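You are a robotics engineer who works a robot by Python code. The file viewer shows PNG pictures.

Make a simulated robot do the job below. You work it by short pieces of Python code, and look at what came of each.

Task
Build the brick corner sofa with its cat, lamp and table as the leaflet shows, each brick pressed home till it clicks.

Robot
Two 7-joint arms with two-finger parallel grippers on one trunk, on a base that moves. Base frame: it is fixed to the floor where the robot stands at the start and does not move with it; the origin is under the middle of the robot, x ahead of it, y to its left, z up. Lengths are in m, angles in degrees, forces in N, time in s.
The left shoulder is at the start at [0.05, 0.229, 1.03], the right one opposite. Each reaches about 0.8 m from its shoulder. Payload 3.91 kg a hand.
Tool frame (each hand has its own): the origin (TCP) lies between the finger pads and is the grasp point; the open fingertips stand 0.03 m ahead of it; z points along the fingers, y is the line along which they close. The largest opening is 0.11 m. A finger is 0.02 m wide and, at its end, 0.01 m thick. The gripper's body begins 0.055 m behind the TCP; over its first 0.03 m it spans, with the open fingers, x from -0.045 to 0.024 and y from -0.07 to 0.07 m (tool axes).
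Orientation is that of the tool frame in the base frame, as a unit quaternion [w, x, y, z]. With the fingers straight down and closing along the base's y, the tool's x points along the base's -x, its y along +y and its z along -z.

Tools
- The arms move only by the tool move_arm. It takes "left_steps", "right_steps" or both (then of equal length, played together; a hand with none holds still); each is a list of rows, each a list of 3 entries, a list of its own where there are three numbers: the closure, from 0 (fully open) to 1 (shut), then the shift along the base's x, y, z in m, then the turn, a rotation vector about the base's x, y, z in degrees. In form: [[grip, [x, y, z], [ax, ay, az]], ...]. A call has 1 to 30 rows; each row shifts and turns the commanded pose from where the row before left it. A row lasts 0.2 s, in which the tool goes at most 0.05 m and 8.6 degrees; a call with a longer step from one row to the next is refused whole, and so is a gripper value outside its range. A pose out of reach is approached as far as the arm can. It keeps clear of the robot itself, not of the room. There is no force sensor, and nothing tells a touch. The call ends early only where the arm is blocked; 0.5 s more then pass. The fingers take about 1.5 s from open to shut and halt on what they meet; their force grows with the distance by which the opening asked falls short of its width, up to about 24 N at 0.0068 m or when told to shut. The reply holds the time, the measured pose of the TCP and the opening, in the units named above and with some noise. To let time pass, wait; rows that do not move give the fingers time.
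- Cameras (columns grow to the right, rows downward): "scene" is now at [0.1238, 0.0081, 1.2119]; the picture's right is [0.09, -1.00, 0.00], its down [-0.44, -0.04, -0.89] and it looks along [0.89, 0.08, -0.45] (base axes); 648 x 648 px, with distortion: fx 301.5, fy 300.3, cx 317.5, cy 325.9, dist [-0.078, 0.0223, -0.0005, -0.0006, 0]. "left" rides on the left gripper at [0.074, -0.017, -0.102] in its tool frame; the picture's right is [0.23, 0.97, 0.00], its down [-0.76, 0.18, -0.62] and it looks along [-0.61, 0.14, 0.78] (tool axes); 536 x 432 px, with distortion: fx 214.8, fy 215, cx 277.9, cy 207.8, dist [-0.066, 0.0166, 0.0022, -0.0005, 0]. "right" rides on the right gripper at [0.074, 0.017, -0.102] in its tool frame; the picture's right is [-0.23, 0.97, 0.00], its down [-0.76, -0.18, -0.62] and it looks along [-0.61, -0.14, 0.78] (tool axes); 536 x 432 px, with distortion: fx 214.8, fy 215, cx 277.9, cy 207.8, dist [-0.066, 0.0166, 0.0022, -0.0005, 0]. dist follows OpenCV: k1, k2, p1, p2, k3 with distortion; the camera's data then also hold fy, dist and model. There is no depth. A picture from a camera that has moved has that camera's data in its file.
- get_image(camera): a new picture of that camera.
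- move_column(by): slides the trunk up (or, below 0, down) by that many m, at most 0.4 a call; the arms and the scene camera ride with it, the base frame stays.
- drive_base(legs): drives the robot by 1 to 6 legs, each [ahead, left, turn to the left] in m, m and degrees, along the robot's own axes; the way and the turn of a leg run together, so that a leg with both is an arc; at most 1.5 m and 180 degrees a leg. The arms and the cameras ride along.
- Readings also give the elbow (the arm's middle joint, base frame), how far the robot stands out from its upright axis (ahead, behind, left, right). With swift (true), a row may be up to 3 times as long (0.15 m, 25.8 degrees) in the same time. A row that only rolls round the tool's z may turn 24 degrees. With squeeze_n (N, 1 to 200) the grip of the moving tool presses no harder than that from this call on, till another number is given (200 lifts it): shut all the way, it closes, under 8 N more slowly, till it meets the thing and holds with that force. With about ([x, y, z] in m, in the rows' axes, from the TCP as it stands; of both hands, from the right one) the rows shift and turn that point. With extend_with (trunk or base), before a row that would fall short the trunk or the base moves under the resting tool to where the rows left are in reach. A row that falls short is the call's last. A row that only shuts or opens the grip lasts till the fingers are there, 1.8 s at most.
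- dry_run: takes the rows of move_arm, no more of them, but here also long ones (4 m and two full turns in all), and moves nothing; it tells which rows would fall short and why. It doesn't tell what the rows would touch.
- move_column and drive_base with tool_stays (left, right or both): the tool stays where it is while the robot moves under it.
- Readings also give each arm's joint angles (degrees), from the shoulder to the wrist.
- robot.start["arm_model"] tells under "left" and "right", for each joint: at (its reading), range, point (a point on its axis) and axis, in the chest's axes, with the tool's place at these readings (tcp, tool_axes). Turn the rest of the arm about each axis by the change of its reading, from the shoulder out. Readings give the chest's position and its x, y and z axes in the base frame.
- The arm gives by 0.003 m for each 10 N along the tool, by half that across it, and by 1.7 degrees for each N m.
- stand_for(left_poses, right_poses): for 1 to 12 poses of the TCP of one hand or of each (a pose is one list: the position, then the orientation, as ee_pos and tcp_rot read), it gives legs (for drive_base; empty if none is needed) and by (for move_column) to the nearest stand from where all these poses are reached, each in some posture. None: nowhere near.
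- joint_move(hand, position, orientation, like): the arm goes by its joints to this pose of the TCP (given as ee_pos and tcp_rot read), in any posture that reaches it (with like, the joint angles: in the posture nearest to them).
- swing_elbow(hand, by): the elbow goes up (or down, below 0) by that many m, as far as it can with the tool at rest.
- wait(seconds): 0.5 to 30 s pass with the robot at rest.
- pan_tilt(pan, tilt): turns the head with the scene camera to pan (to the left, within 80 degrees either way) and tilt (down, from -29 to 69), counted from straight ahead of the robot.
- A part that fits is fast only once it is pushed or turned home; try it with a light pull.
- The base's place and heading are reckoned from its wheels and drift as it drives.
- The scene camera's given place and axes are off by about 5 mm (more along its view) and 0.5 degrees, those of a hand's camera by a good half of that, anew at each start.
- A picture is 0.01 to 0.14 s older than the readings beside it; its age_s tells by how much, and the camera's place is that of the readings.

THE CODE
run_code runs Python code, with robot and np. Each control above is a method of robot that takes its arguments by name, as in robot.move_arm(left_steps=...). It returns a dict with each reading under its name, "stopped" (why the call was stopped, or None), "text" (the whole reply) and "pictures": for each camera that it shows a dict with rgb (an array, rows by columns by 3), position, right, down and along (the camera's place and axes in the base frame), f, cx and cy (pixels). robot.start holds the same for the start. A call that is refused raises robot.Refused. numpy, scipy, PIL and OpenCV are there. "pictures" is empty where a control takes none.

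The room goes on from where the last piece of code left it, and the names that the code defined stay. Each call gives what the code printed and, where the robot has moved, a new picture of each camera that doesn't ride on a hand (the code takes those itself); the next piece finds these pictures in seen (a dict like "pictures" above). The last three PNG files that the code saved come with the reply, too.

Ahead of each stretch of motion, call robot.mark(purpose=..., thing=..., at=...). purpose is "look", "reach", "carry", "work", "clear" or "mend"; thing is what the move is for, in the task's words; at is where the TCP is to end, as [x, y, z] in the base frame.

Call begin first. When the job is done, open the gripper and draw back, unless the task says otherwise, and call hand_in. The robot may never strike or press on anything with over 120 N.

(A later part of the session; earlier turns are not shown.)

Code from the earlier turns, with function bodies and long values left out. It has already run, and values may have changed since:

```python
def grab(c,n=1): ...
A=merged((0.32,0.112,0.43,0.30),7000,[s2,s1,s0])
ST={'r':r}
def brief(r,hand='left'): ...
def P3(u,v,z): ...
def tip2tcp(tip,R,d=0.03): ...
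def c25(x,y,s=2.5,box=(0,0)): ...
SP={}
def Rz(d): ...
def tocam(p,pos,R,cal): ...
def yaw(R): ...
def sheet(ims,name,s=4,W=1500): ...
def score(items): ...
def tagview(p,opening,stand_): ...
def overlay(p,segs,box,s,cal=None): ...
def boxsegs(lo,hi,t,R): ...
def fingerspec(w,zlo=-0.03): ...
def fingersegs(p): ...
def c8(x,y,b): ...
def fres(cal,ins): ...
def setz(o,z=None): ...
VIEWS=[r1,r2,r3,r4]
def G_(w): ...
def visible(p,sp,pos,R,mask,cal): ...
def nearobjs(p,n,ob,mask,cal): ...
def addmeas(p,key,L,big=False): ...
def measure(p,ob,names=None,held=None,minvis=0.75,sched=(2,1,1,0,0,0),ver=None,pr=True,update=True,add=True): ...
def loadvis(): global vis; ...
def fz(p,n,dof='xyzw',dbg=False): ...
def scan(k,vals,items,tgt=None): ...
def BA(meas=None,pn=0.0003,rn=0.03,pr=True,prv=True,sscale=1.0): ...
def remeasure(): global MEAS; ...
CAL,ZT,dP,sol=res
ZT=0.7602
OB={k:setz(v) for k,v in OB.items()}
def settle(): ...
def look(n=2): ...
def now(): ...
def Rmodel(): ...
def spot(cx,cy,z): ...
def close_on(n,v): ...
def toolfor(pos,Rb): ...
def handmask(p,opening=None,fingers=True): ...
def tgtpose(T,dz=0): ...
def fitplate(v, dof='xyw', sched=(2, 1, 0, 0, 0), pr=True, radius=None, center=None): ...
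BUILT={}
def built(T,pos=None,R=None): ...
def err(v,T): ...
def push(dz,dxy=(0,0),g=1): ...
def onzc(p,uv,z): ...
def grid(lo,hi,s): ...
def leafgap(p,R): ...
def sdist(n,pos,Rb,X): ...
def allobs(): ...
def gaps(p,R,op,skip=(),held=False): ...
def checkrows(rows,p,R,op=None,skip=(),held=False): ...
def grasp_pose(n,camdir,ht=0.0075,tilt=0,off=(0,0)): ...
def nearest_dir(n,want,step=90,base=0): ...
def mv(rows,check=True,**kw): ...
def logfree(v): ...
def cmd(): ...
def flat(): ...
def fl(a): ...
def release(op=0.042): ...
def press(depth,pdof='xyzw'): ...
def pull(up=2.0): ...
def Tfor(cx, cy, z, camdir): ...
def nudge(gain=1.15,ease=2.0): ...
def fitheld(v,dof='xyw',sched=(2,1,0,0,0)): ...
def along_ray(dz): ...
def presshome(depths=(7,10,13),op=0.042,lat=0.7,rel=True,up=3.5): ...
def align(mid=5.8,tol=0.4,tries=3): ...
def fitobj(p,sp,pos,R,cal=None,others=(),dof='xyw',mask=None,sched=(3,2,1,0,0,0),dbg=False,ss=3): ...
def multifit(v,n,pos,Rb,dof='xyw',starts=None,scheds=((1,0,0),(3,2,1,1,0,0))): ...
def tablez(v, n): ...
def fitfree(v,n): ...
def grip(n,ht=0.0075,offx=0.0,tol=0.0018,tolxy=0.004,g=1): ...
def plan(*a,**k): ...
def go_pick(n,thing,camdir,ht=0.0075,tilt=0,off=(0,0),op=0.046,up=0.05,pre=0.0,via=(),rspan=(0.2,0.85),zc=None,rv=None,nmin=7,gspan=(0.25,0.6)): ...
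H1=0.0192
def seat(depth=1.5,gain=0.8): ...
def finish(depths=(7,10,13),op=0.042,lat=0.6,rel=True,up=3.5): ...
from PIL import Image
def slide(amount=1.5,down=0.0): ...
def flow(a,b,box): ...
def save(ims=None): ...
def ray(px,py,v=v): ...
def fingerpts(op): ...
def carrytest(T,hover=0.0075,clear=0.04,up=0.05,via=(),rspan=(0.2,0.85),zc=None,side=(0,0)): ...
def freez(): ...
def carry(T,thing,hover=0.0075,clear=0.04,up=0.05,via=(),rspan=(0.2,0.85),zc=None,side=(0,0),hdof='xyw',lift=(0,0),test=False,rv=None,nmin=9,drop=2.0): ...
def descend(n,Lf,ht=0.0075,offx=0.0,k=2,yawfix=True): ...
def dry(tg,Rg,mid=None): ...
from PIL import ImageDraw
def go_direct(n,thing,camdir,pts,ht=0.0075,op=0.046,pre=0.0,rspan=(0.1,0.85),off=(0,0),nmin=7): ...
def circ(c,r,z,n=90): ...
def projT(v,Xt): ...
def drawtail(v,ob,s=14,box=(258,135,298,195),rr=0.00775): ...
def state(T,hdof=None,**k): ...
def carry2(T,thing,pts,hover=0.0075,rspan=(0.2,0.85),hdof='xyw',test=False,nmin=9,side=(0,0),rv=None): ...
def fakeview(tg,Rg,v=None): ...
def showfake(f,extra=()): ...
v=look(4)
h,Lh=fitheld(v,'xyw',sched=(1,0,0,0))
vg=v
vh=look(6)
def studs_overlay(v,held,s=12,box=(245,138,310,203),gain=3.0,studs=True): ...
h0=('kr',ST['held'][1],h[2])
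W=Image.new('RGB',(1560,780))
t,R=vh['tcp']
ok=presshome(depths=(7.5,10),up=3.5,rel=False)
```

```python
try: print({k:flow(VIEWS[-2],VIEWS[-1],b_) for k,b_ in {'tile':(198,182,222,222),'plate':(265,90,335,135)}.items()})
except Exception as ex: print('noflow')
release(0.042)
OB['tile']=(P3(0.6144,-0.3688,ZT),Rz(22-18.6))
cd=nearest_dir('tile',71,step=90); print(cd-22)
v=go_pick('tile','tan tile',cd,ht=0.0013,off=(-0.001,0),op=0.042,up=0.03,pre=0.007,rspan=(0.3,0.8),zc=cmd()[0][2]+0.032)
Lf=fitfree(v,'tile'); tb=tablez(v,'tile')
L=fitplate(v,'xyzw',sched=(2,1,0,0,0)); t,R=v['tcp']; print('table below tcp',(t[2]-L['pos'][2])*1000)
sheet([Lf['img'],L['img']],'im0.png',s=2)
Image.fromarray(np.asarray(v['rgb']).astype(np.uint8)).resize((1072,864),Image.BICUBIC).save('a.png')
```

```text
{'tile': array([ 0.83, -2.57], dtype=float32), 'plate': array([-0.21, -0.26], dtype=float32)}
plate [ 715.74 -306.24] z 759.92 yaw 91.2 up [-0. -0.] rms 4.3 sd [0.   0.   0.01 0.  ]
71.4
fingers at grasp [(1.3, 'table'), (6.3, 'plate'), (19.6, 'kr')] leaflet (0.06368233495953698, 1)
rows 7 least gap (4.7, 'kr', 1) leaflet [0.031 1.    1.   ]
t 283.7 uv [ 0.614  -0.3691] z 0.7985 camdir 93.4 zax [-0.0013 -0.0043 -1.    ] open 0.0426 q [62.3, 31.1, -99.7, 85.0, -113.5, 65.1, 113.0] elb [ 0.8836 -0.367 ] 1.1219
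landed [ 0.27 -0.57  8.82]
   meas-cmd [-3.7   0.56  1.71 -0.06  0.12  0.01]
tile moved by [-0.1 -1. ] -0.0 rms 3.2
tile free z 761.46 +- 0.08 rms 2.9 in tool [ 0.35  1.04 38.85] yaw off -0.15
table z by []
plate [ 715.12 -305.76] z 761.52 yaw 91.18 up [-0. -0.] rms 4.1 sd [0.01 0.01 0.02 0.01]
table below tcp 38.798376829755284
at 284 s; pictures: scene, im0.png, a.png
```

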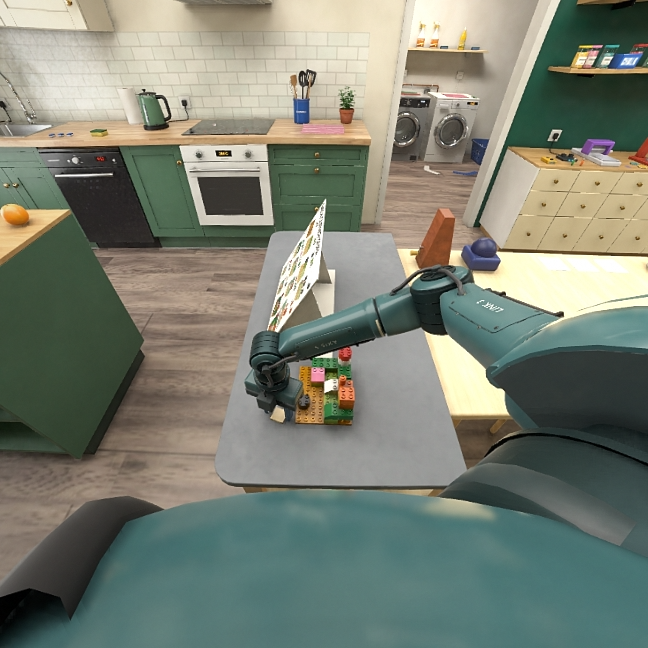

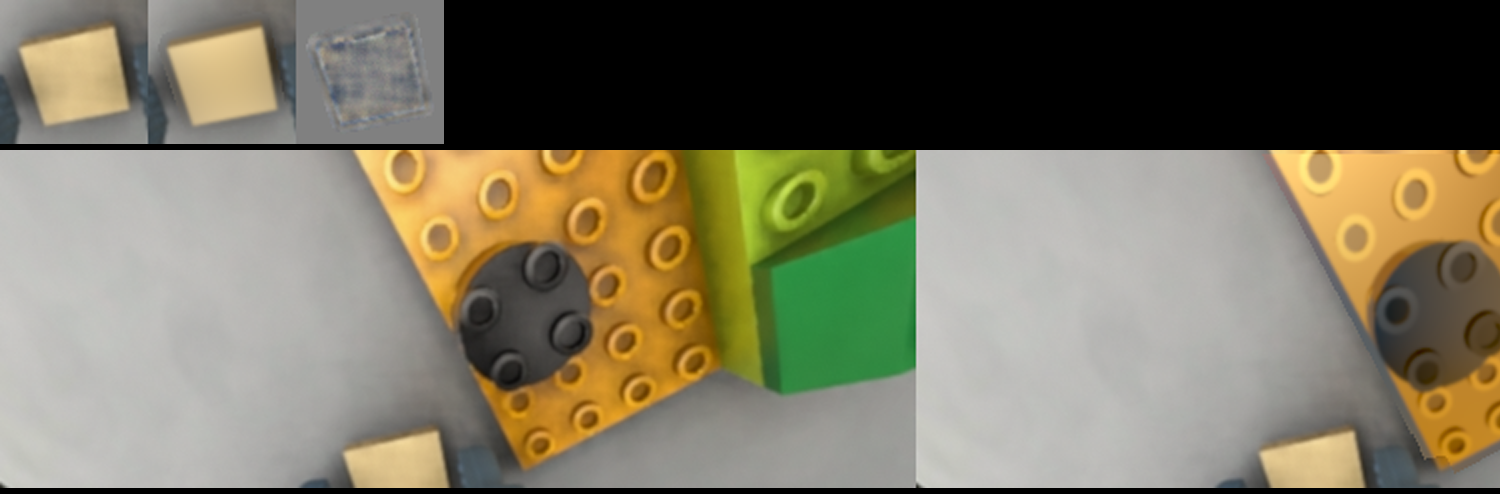

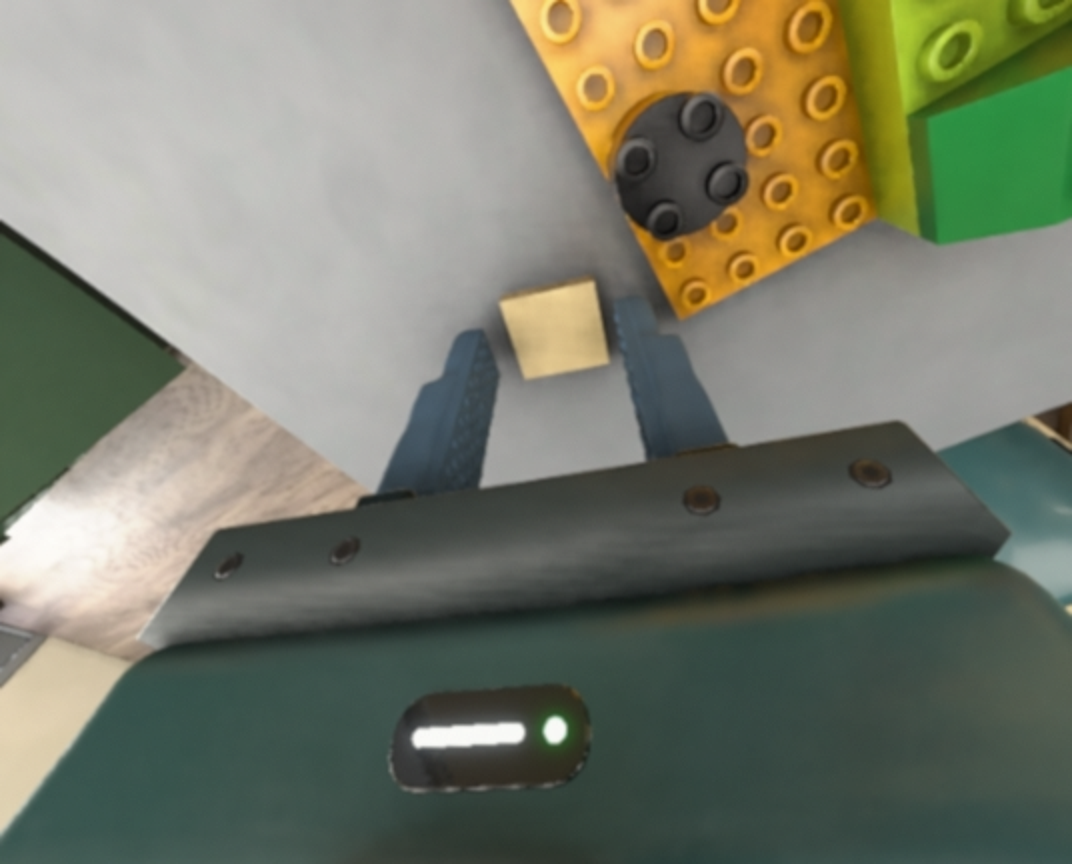

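```python
grip('tile',ht=0.0013)
T=Tfor(7,1,H1,90); print(T)
carry(T,'tan tile',clear=0.026,up=0.04,rspan=(0.3,0.8),nmin=7)
freez(); save()
```

```text
tile free z 761.46 +- 0.08 rms 2.9 in tool [ 0.35  1.04 38.85] yaw off -0.14
table z by []
table z used 761.46
trim [ 1.   0.4 -7.6]
tile free z 760.04 +- 0.08 rms 2.7 in tool [-0.41  0.1  32.25] yaw off -0.24
table z by []
table z used 760.04
opening 0.0308
held [-0.41  0.   32.25]
(7, 1, 0.0192, 90)
camdir 91.2 fingers at target [(2.2, 'kr'), (17.6, 'plate'), (20.0, 'ws')] opened [(5.7, 'kr'), (15.7, 'ws'), (16.1, 'gs')] leaflet (0.03141382073660328, 1)
rows 7 least gap (1.7, 'table', 0) leaflet [0.028 1.    5.   ]
t 286.7 uv [ 0.6687 -0.3384] z 0.8262 camdir 113.0 zax [-0.0039 -0.0022 -1.    ] open 0.0308 q [65.6, 42.2, -100.4, 92.4, -111.0, 64.7, 88.8] elb [ 0.9405 -0.356 ] 1.1487
plate [ 715.59 -305.32] z 759.95 yaw 91.27 up [-0. -0.] rms 5.3 sd [0.01 0.   0.01 0.01]
held tile [-0.89  0.01 32.25] change [-0.47  0.01  0.  ] rot [-0.   -0.    0.11] rms 4.2 sd [0.06 0.05 0.11]
brick - target (model X,Y,Z mm) [0.67 1.17 7.66] rot [-0.05  0.11 -0.06]
   reported z 825.46 deflection -0.09
   meas-cmd [-3.22  2.1   0.01  0.04  0.21 -0.15]
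held tile [-1.1  -0.04 32.73] change [-0.21 -0.05  0.47] rot [-0.  0. -0.] rms 4.1 sd [0.06 0.16 0.32 0.11]
brick - target (model X,Y,Z mm) [0.88 1.12 7.19] rot [-0.05  0.11 -0.06]
at 287 s; pictures: scene, im0.png, im1.png
```

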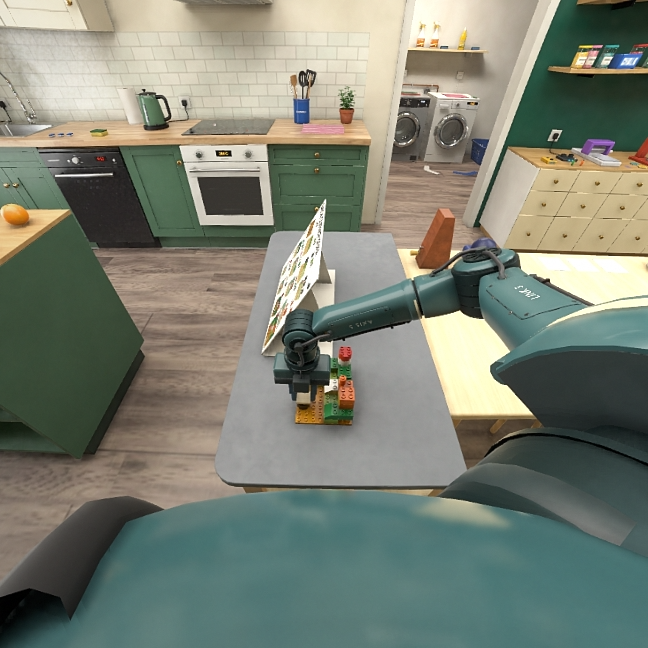

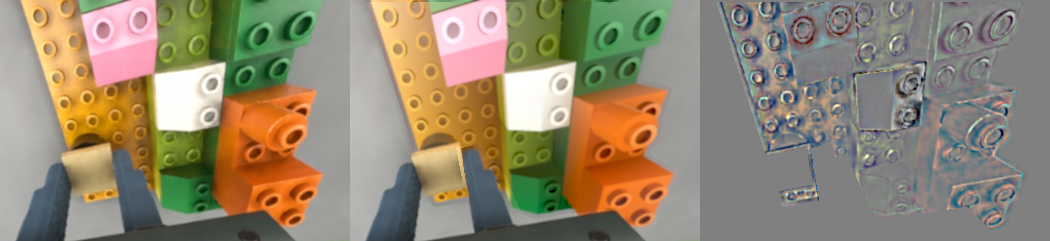

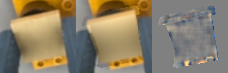

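```python
def tile_overlay(v,held,s=12,box=(240,130,312,200),gain=1.0):
    n,ob,Ro=held; I=np.clip(v['f32'][box[1]:box[3],box[0]:box[2]]*gain,0,255).astype(np.uint8)
    im=Image.fromarray(I).resize(((box[2]-box[0])*s,(box[3]-box[1])*s),Image.BICUBIC); D=ImageDraw.Draw(im); a=0.01575; k=np.linspace(-a,a,14)
    for z,col in ((0,'cyan'),(0.0064,'blue')):
        X=np.r_[np.c_[k,0*k+a],np.c_[k,0*k-a],np.c_[0*k+a,k],np.c_[0*k-a,k]]; X=np.c_[X,np.full(len(X),z)]
        for x,y in (projT(v,Ro.apply(X)+ob)+0.5-box[:2])*s: D.ellipse([x-1.5,y-1.5,x+1.5,y+1.5],fill=col)
    return im
vg=VIEWS[-2]; vh=look(4); ST['v']=vh; n,ob,Ro=ST['held']; hh=(n,np.array([-0.00041,0.0000,0.03225]),Ro)
W=Image.new('RGB',(1728,840)); W.paste(tile_overlay(vg,hh),(0,0)); W.paste(tile_overlay(vh,hh),(864,0)); W.save('a.png')
Lp=fitplate(vg,'xyzw',sched=(2,1,0,0,0)); print('table below tcp at grasp',(vg['tcp'][0][2]-Lp['pos'][2])*1000)
```

```text
plate [ 715.55 -306.63] z 760.35 yaw 91.1 up [-0.  0.] rms 4.1 sd [0.01 0.01 0.02 0.01]
table below tcp at grasp 31.945482423956673
at 287 s; pictures: a.png
```

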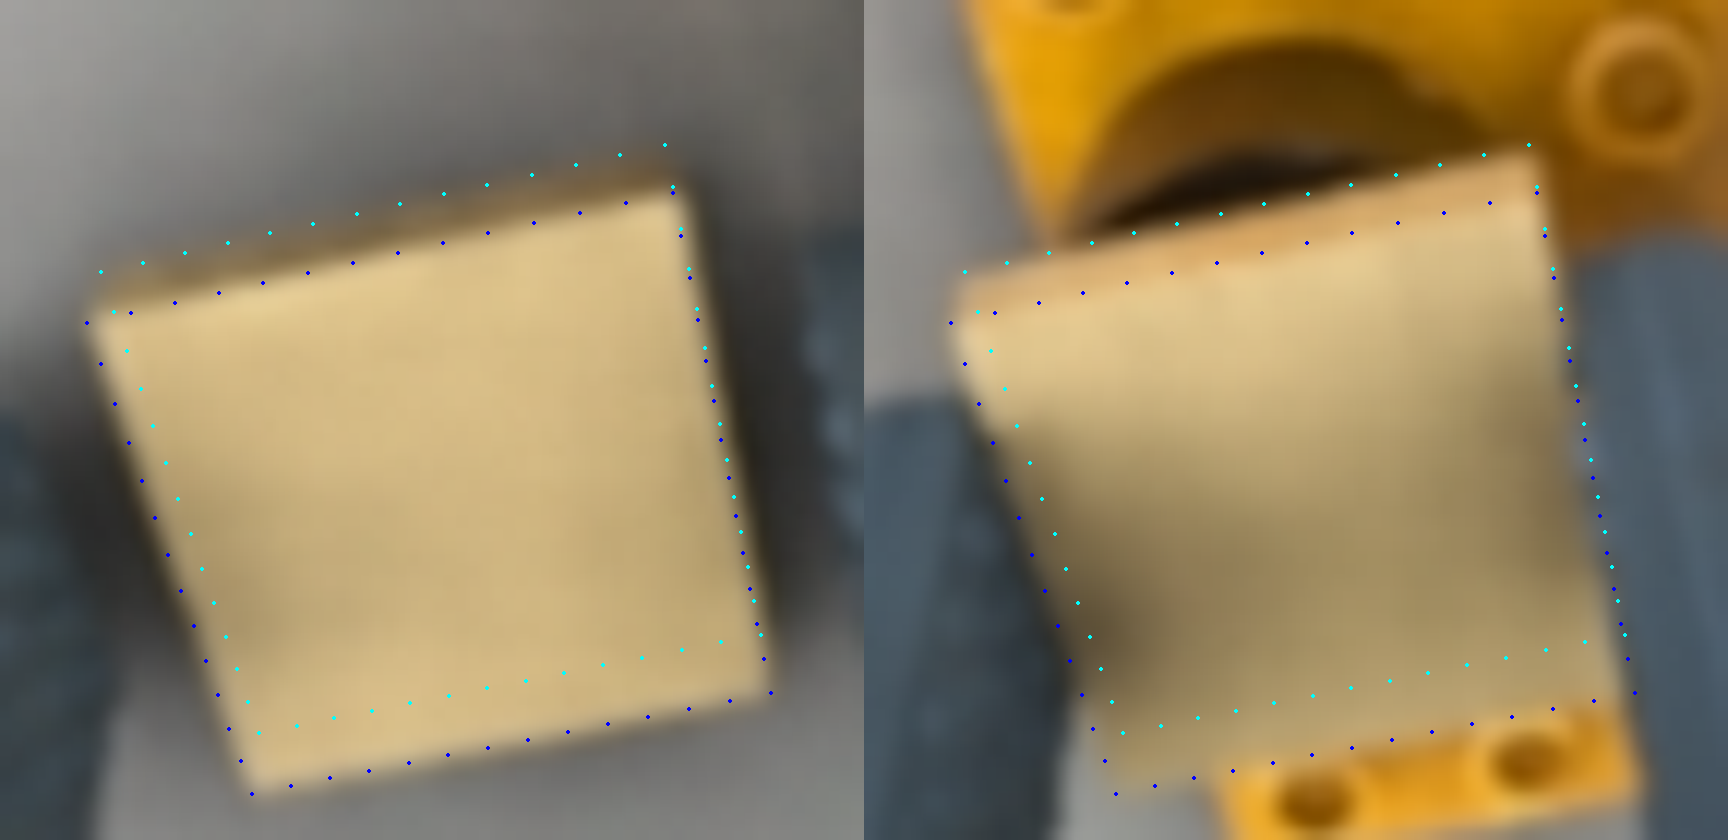

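```python
ST['held']=(n,np.array([-0.00072,0.00001,0.03215]),Ro); e,w=state(T)
robot.mark(purpose='work',thing=ST['thing'],at=fl(tgtpose(ST['T'])[0]))
e,w=seat()
```

```text
plate [ 715.6  -305.33] z 759.93 yaw 91.28 up [-0. -0.] rms 5.0 sd [0.01 0.   0.01 0.01]
brick - target (model X,Y,Z mm) [0.5  1.16 7.78] rot [-0.05  0.11 -0.07]
   reported z 825.46 deflection -0.12
plate [ 714.36 -306.37] z 760.58 yaw 91.21 up [ 0. -0.] rms 4.7 sd [0.01 0.   0.01 0.  ]
brick - target (model X,Y,Z mm) [ 0.07 -0.03  3.01] rot [-0.02  0.12 -0.03]
   reported z 821.35 deflection 2.04
   seat cmd [-0.4  -0.93] got [-0.42 -1.19 -4.76] chest [0.984, -0.4813, 1.2536]
at 287 s; pictures: scene
```

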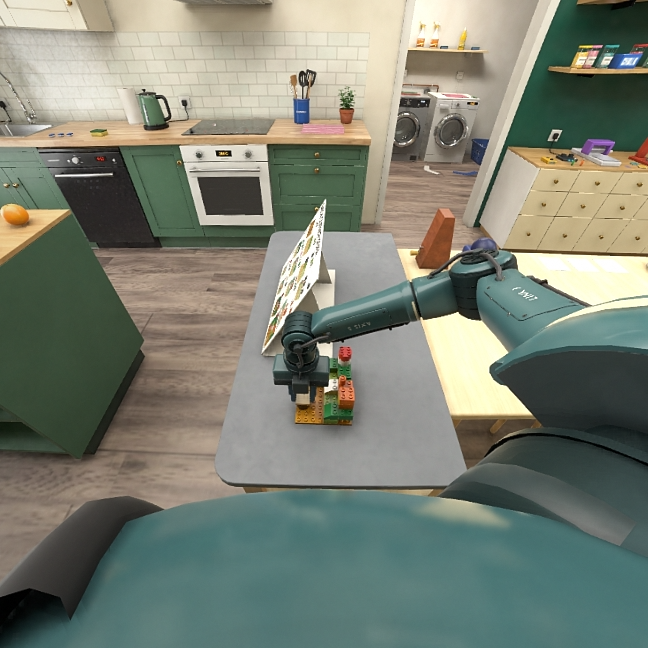

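```python
ok=presshome(depths=(7.5,10),up=3.5,rel=False); print(ok)
Image.fromarray(np.clip(ST['v']['f32'],0,255).astype(np.uint8)).resize((1072,864),Image.BICUBIC).save('a.png')
```

```text
plate [ 714.31 -306.61] z 759.74 yaw 91.21 up [ 0. -0.] rms 5.2 sd [0.01 0.   0.01 0.  ]
held tile [-0.72  0.01 32.1 ] change [-0.    0.   -0.05] rot [0. 0. 0.] rms 4.1 sd [0.09]
brick - target (model X,Y,Z mm) [ 0.05  0.01 -0.57] rot [-0.01  0.06 -0.03]
   reported z 816.92 deflection 6.61
plate [ 714.64 -306.14] z 762.73 yaw 91.25 up [0.0097 0.0176] rms 4.8 sd [0.01 0.01 0.01 0.01 0.01 0.01]
held tile [-0.72  0.01 32.05] change [-0.  -0.  -0.1] rot [0. 0. 0.] rms 3.6 sd [0.09]
brick - target (model X,Y,Z mm) [ 0.23 -0.19 -0.23] rot [ 0.64  0.77 -0.02]
   reported z 821.4 deflection 0.09
hand rose 4.48
HOLDS
True
at 289 s; pictures: scene, a.png
```

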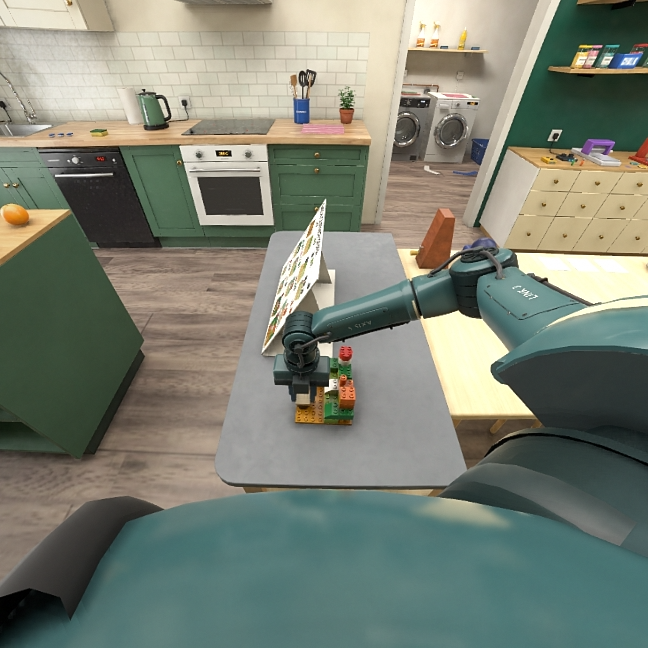

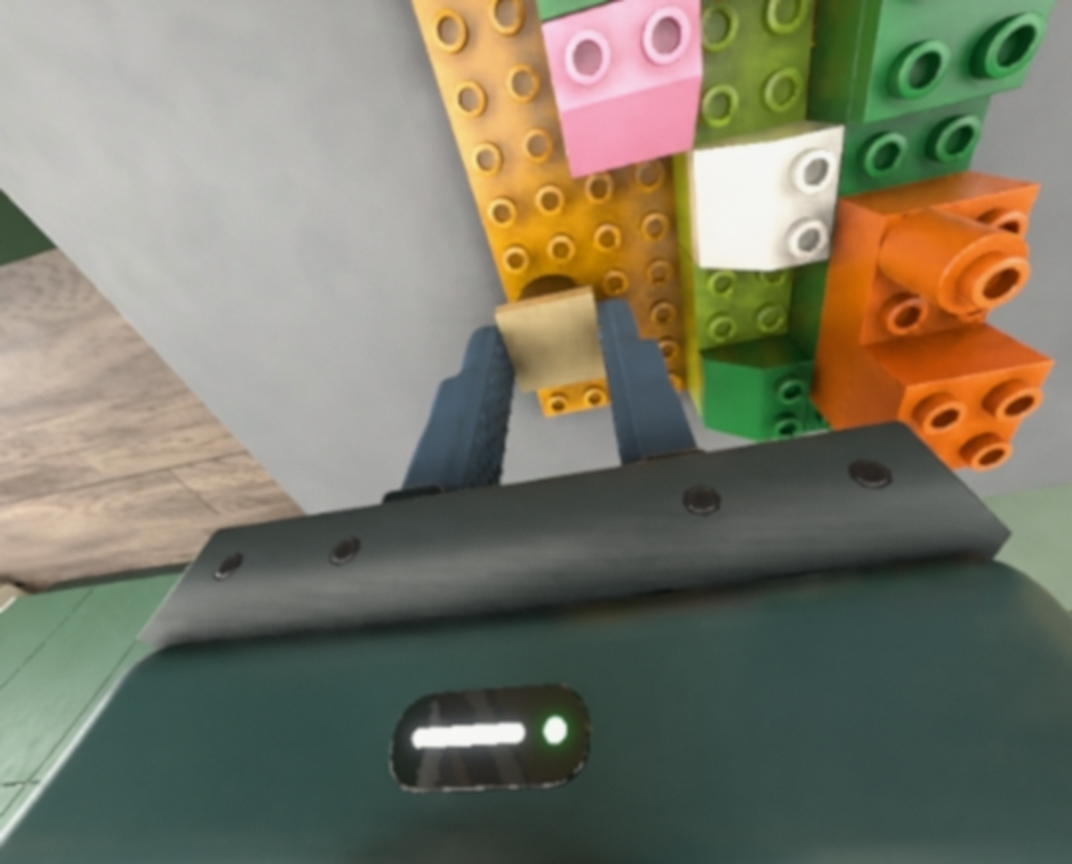

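```python
release(0.042)
p,R=cmd(); end=P3(0.755,-0.36,0.985)
rows=plan(p,R,[p+[0,0,0.075],end],R,g0=ST['g'],g1=G_(0.09),gspan=(0.35,0.9),vmax=0.04,rad=0.03,nmin=7)
checkrows(rows,p,R)
robot.mark(purpose='clear',thing='finished sofa',at=fl(end))
r=mv(rows); brief(r,'right'); v=look(4); ST['v']=v
Image.fromarray(np.clip(v['f32'],0,255).astype(np.uint8)).resize((1072,864),Image.BICUBIC).save('a.png')
s=grab('scene',4); Image.fromarray(np.clip(s['f32'],0,255).astype(np.uint8)).crop((265,325,385,445)).resize((960,960),Image.BICUBIC).save('b.png')
```

```text
plate [ 715.06 -305.57] z 760.57 yaw 91.25 up [-0. -0.] rms 5.5 sd [0.01 0.   0.01 0.  ]
rows 8 least gap (5.0, 'tile', 0) leaflet [0.019 1.    2.   ]
t 291.2 uv [ 0.7551 -0.3591] z 0.9865 camdir 112.84 zax [-0.0039 -0.0022 -1.    ] open 0.0899 q [81.8, 66.6, -95.8, 122.6, -100.2, 80.4, 89.3] elb [ 1.0518 -0.3784] 1.23
at 291 s; pictures: scene, a.png, b.png
```

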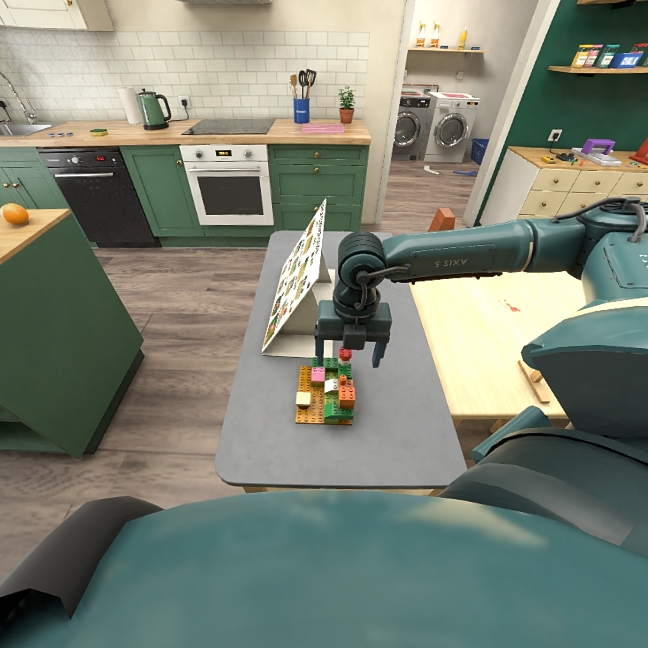

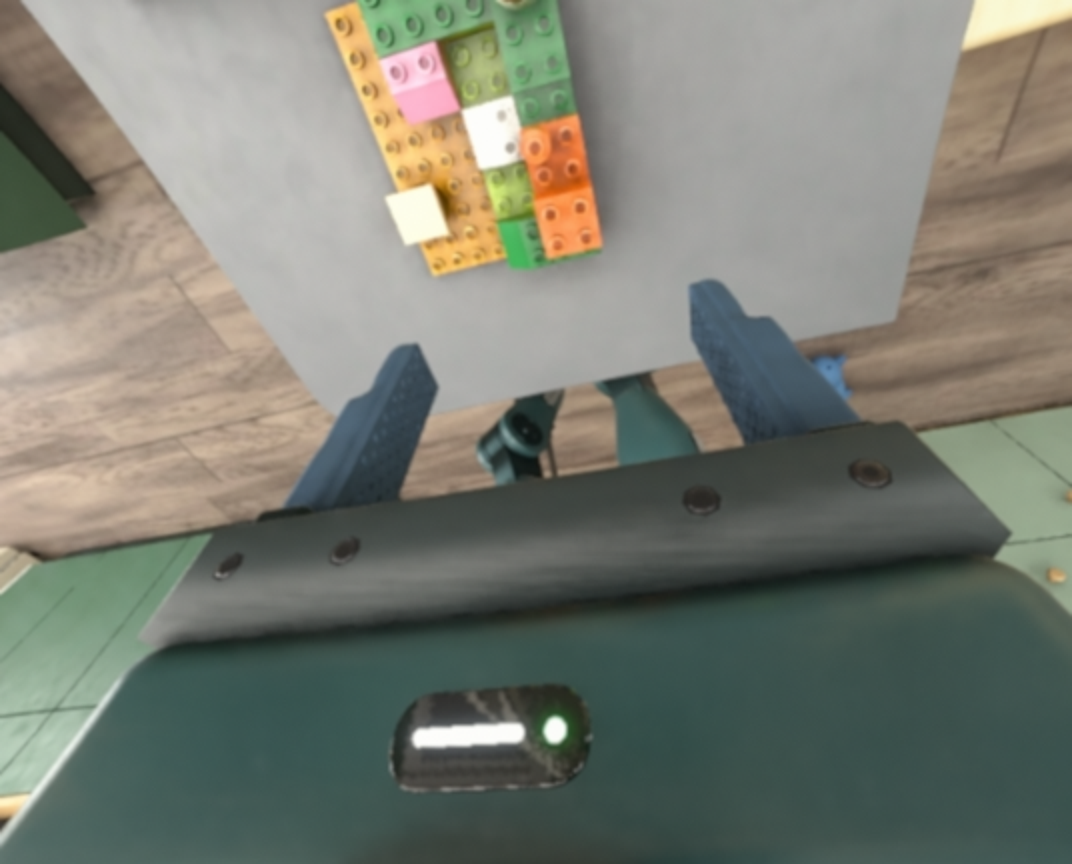

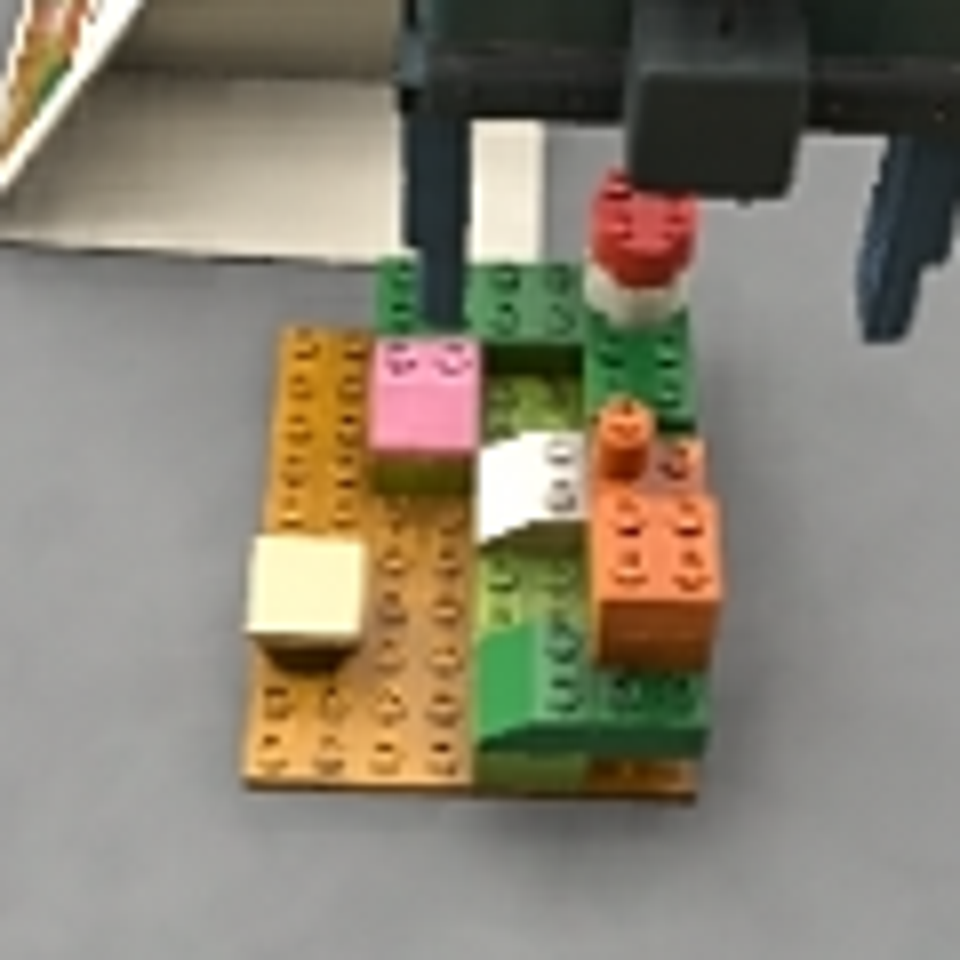

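```python
print('loose:',list(OB),'built:',len(BUILT),list(BUILT))
for vv_,ns in [(VIEWS[-2],['tile','pink','ws','gs','o24','o22','gp']),(VIEWS[-1],['tile','pink','ws','gs','o24','o22','gp','g26'])]:
    for k in range(2): L=fitplate(vv_,'xyzabw',sched=(2,1,0,0,0),pr=(k==1)); OB['plate']=(L['pos'],L['R'])
    m=handmask(vv_); o2=allobs(); out={}
    for n in ns:
        b,Rb=built(BUILT[n])
        try:
            Lr=fitobj(vv_,SP[n],b,Rb,cal=CAL,others=nearobjs(vv_,n,o2,m,CAL),mask=m,dof='z',sched=(1,0,0,0)); out[n]=(round(float((Lr['pos']-b)[2]*1000),2),round(float(Lr['sd'][0]*1000),2))
        except Exception as ex: out[n]=None
    print(out); flat()
# scene-camera overlay of the expected model
s=grab('scene',4); box=(280,335,370,435); sc=10
im=Image.fromarray(np.clip(s['f32'],0,255).astype(np.uint8)).crop(box).resize((900,1000),Image.BICUBIC)
# leaflet top view beside a rectified top view
W=Image.new('RGB',(1560,1000),'white'); W.paste(im,(0,0)); W.paste(Image.fromarray(np.clip(A,0,255).astype(np.uint8)).crop((40,650,700,1260)),(900,0)); W.save('a.png')
print(ST['r']['right_opening'],ST['r']['left_opening'],ST['r']['right_ee_pos'],ST['r']['left_ee_pos'])
```

```text
loose: ['plate'] built: 21 ['l24b', 'l24a', 'l22', 'k1', 'k2', 'k3', 'k4', 'g26', 'g24a', 'g24b', 'ws', 'gs', 'pink', 'gp', 'o24', 'o22', 'o11', 'wr', 'rr', 'kr', 'tile']
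plate [ 715.05 -305.54] z 760.63 yaw 91.27 up [ 0.0006 -0.0002] rms 5.4 sd [0.01 0.01 0.01 0.01 0.01 0.01]
{'tile': (0.15, 0.06), 'pink': (-0.02, 0.04), 'ws': (-0.09, 0.01), 'gs': (0.07, 0.04), 'o24': (0.01, 0.01), 'o22': (-0.06, 0.01), 'gp': (0.19, 0.01)}
plate [ 714.56 -306.27] z 759.87 yaw 91.09 up [-0.0029  0.0036] rms 6.4 sd [0.04 0.03 0.09 0.04 0.03 0.02]
{'tile': (0.69, 0.12), 'pink': (-0.08, 0.13), 'ws': (0.73, 0.25), 'gs': (-0.27, 0.31), 'o24': (0.65, 0.82), 'o22': (-0.22, 0.16), 'gp': (2.03, 1.02), 'g26': (-0.69, 0.15)}
0.0899 0.0549 [0.8346, -0.0501, 0.9865] [0.6113, -0.7301, 0.9103]
at 291 s; pictures: a.png
```

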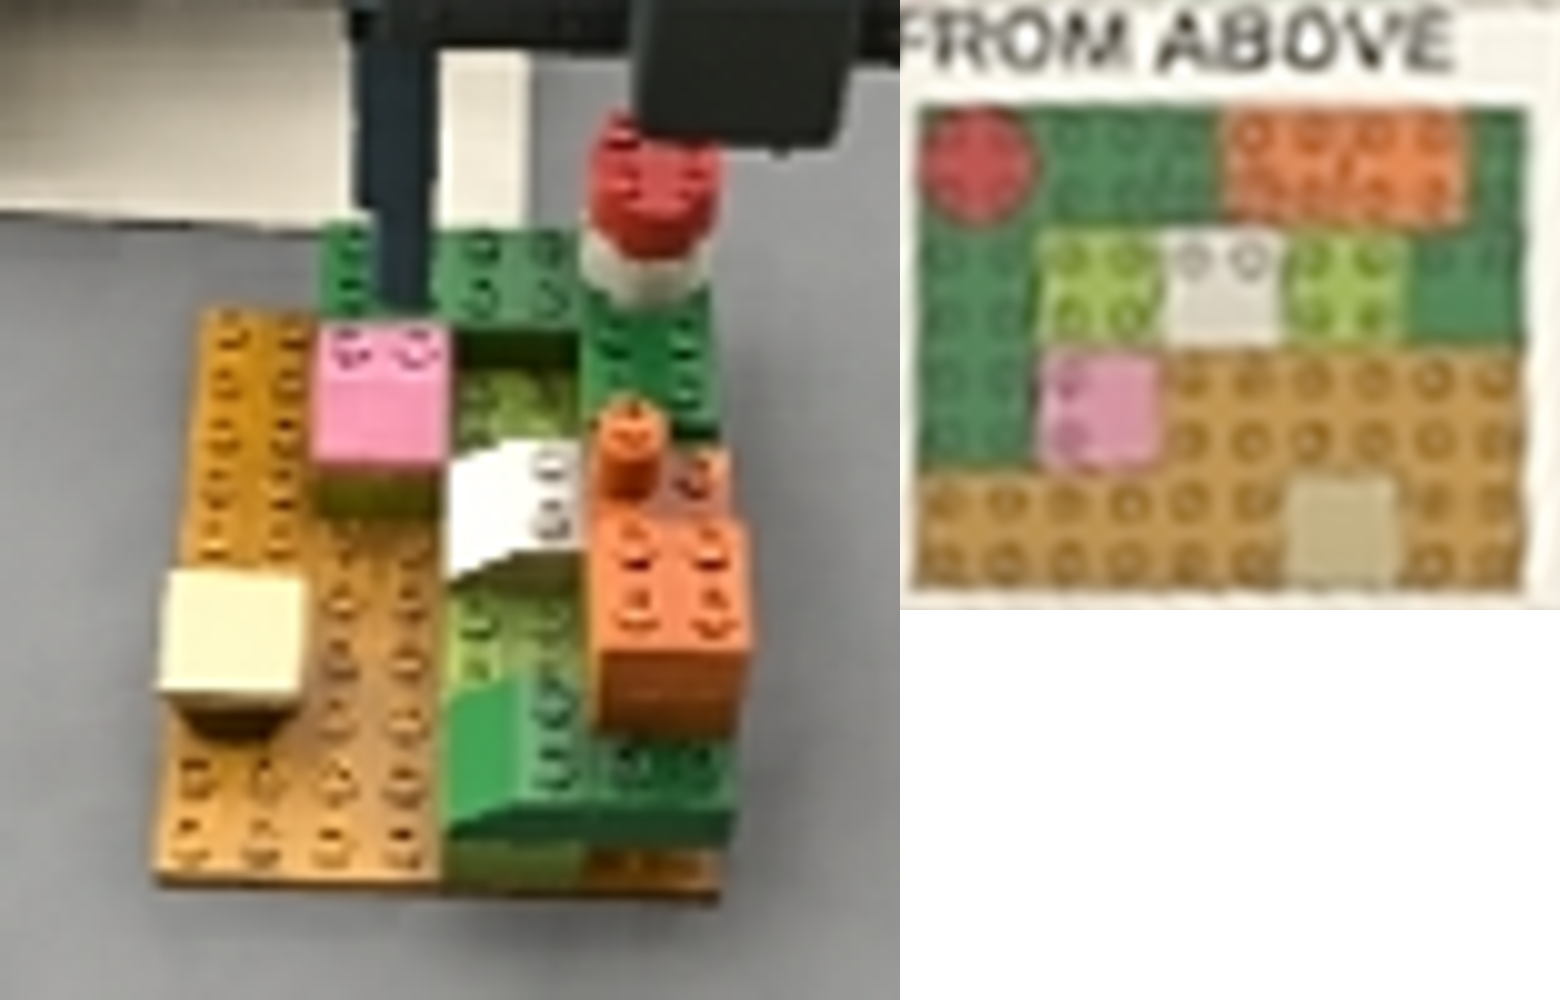

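Request:
hand_in()

```text
Handed in.
```

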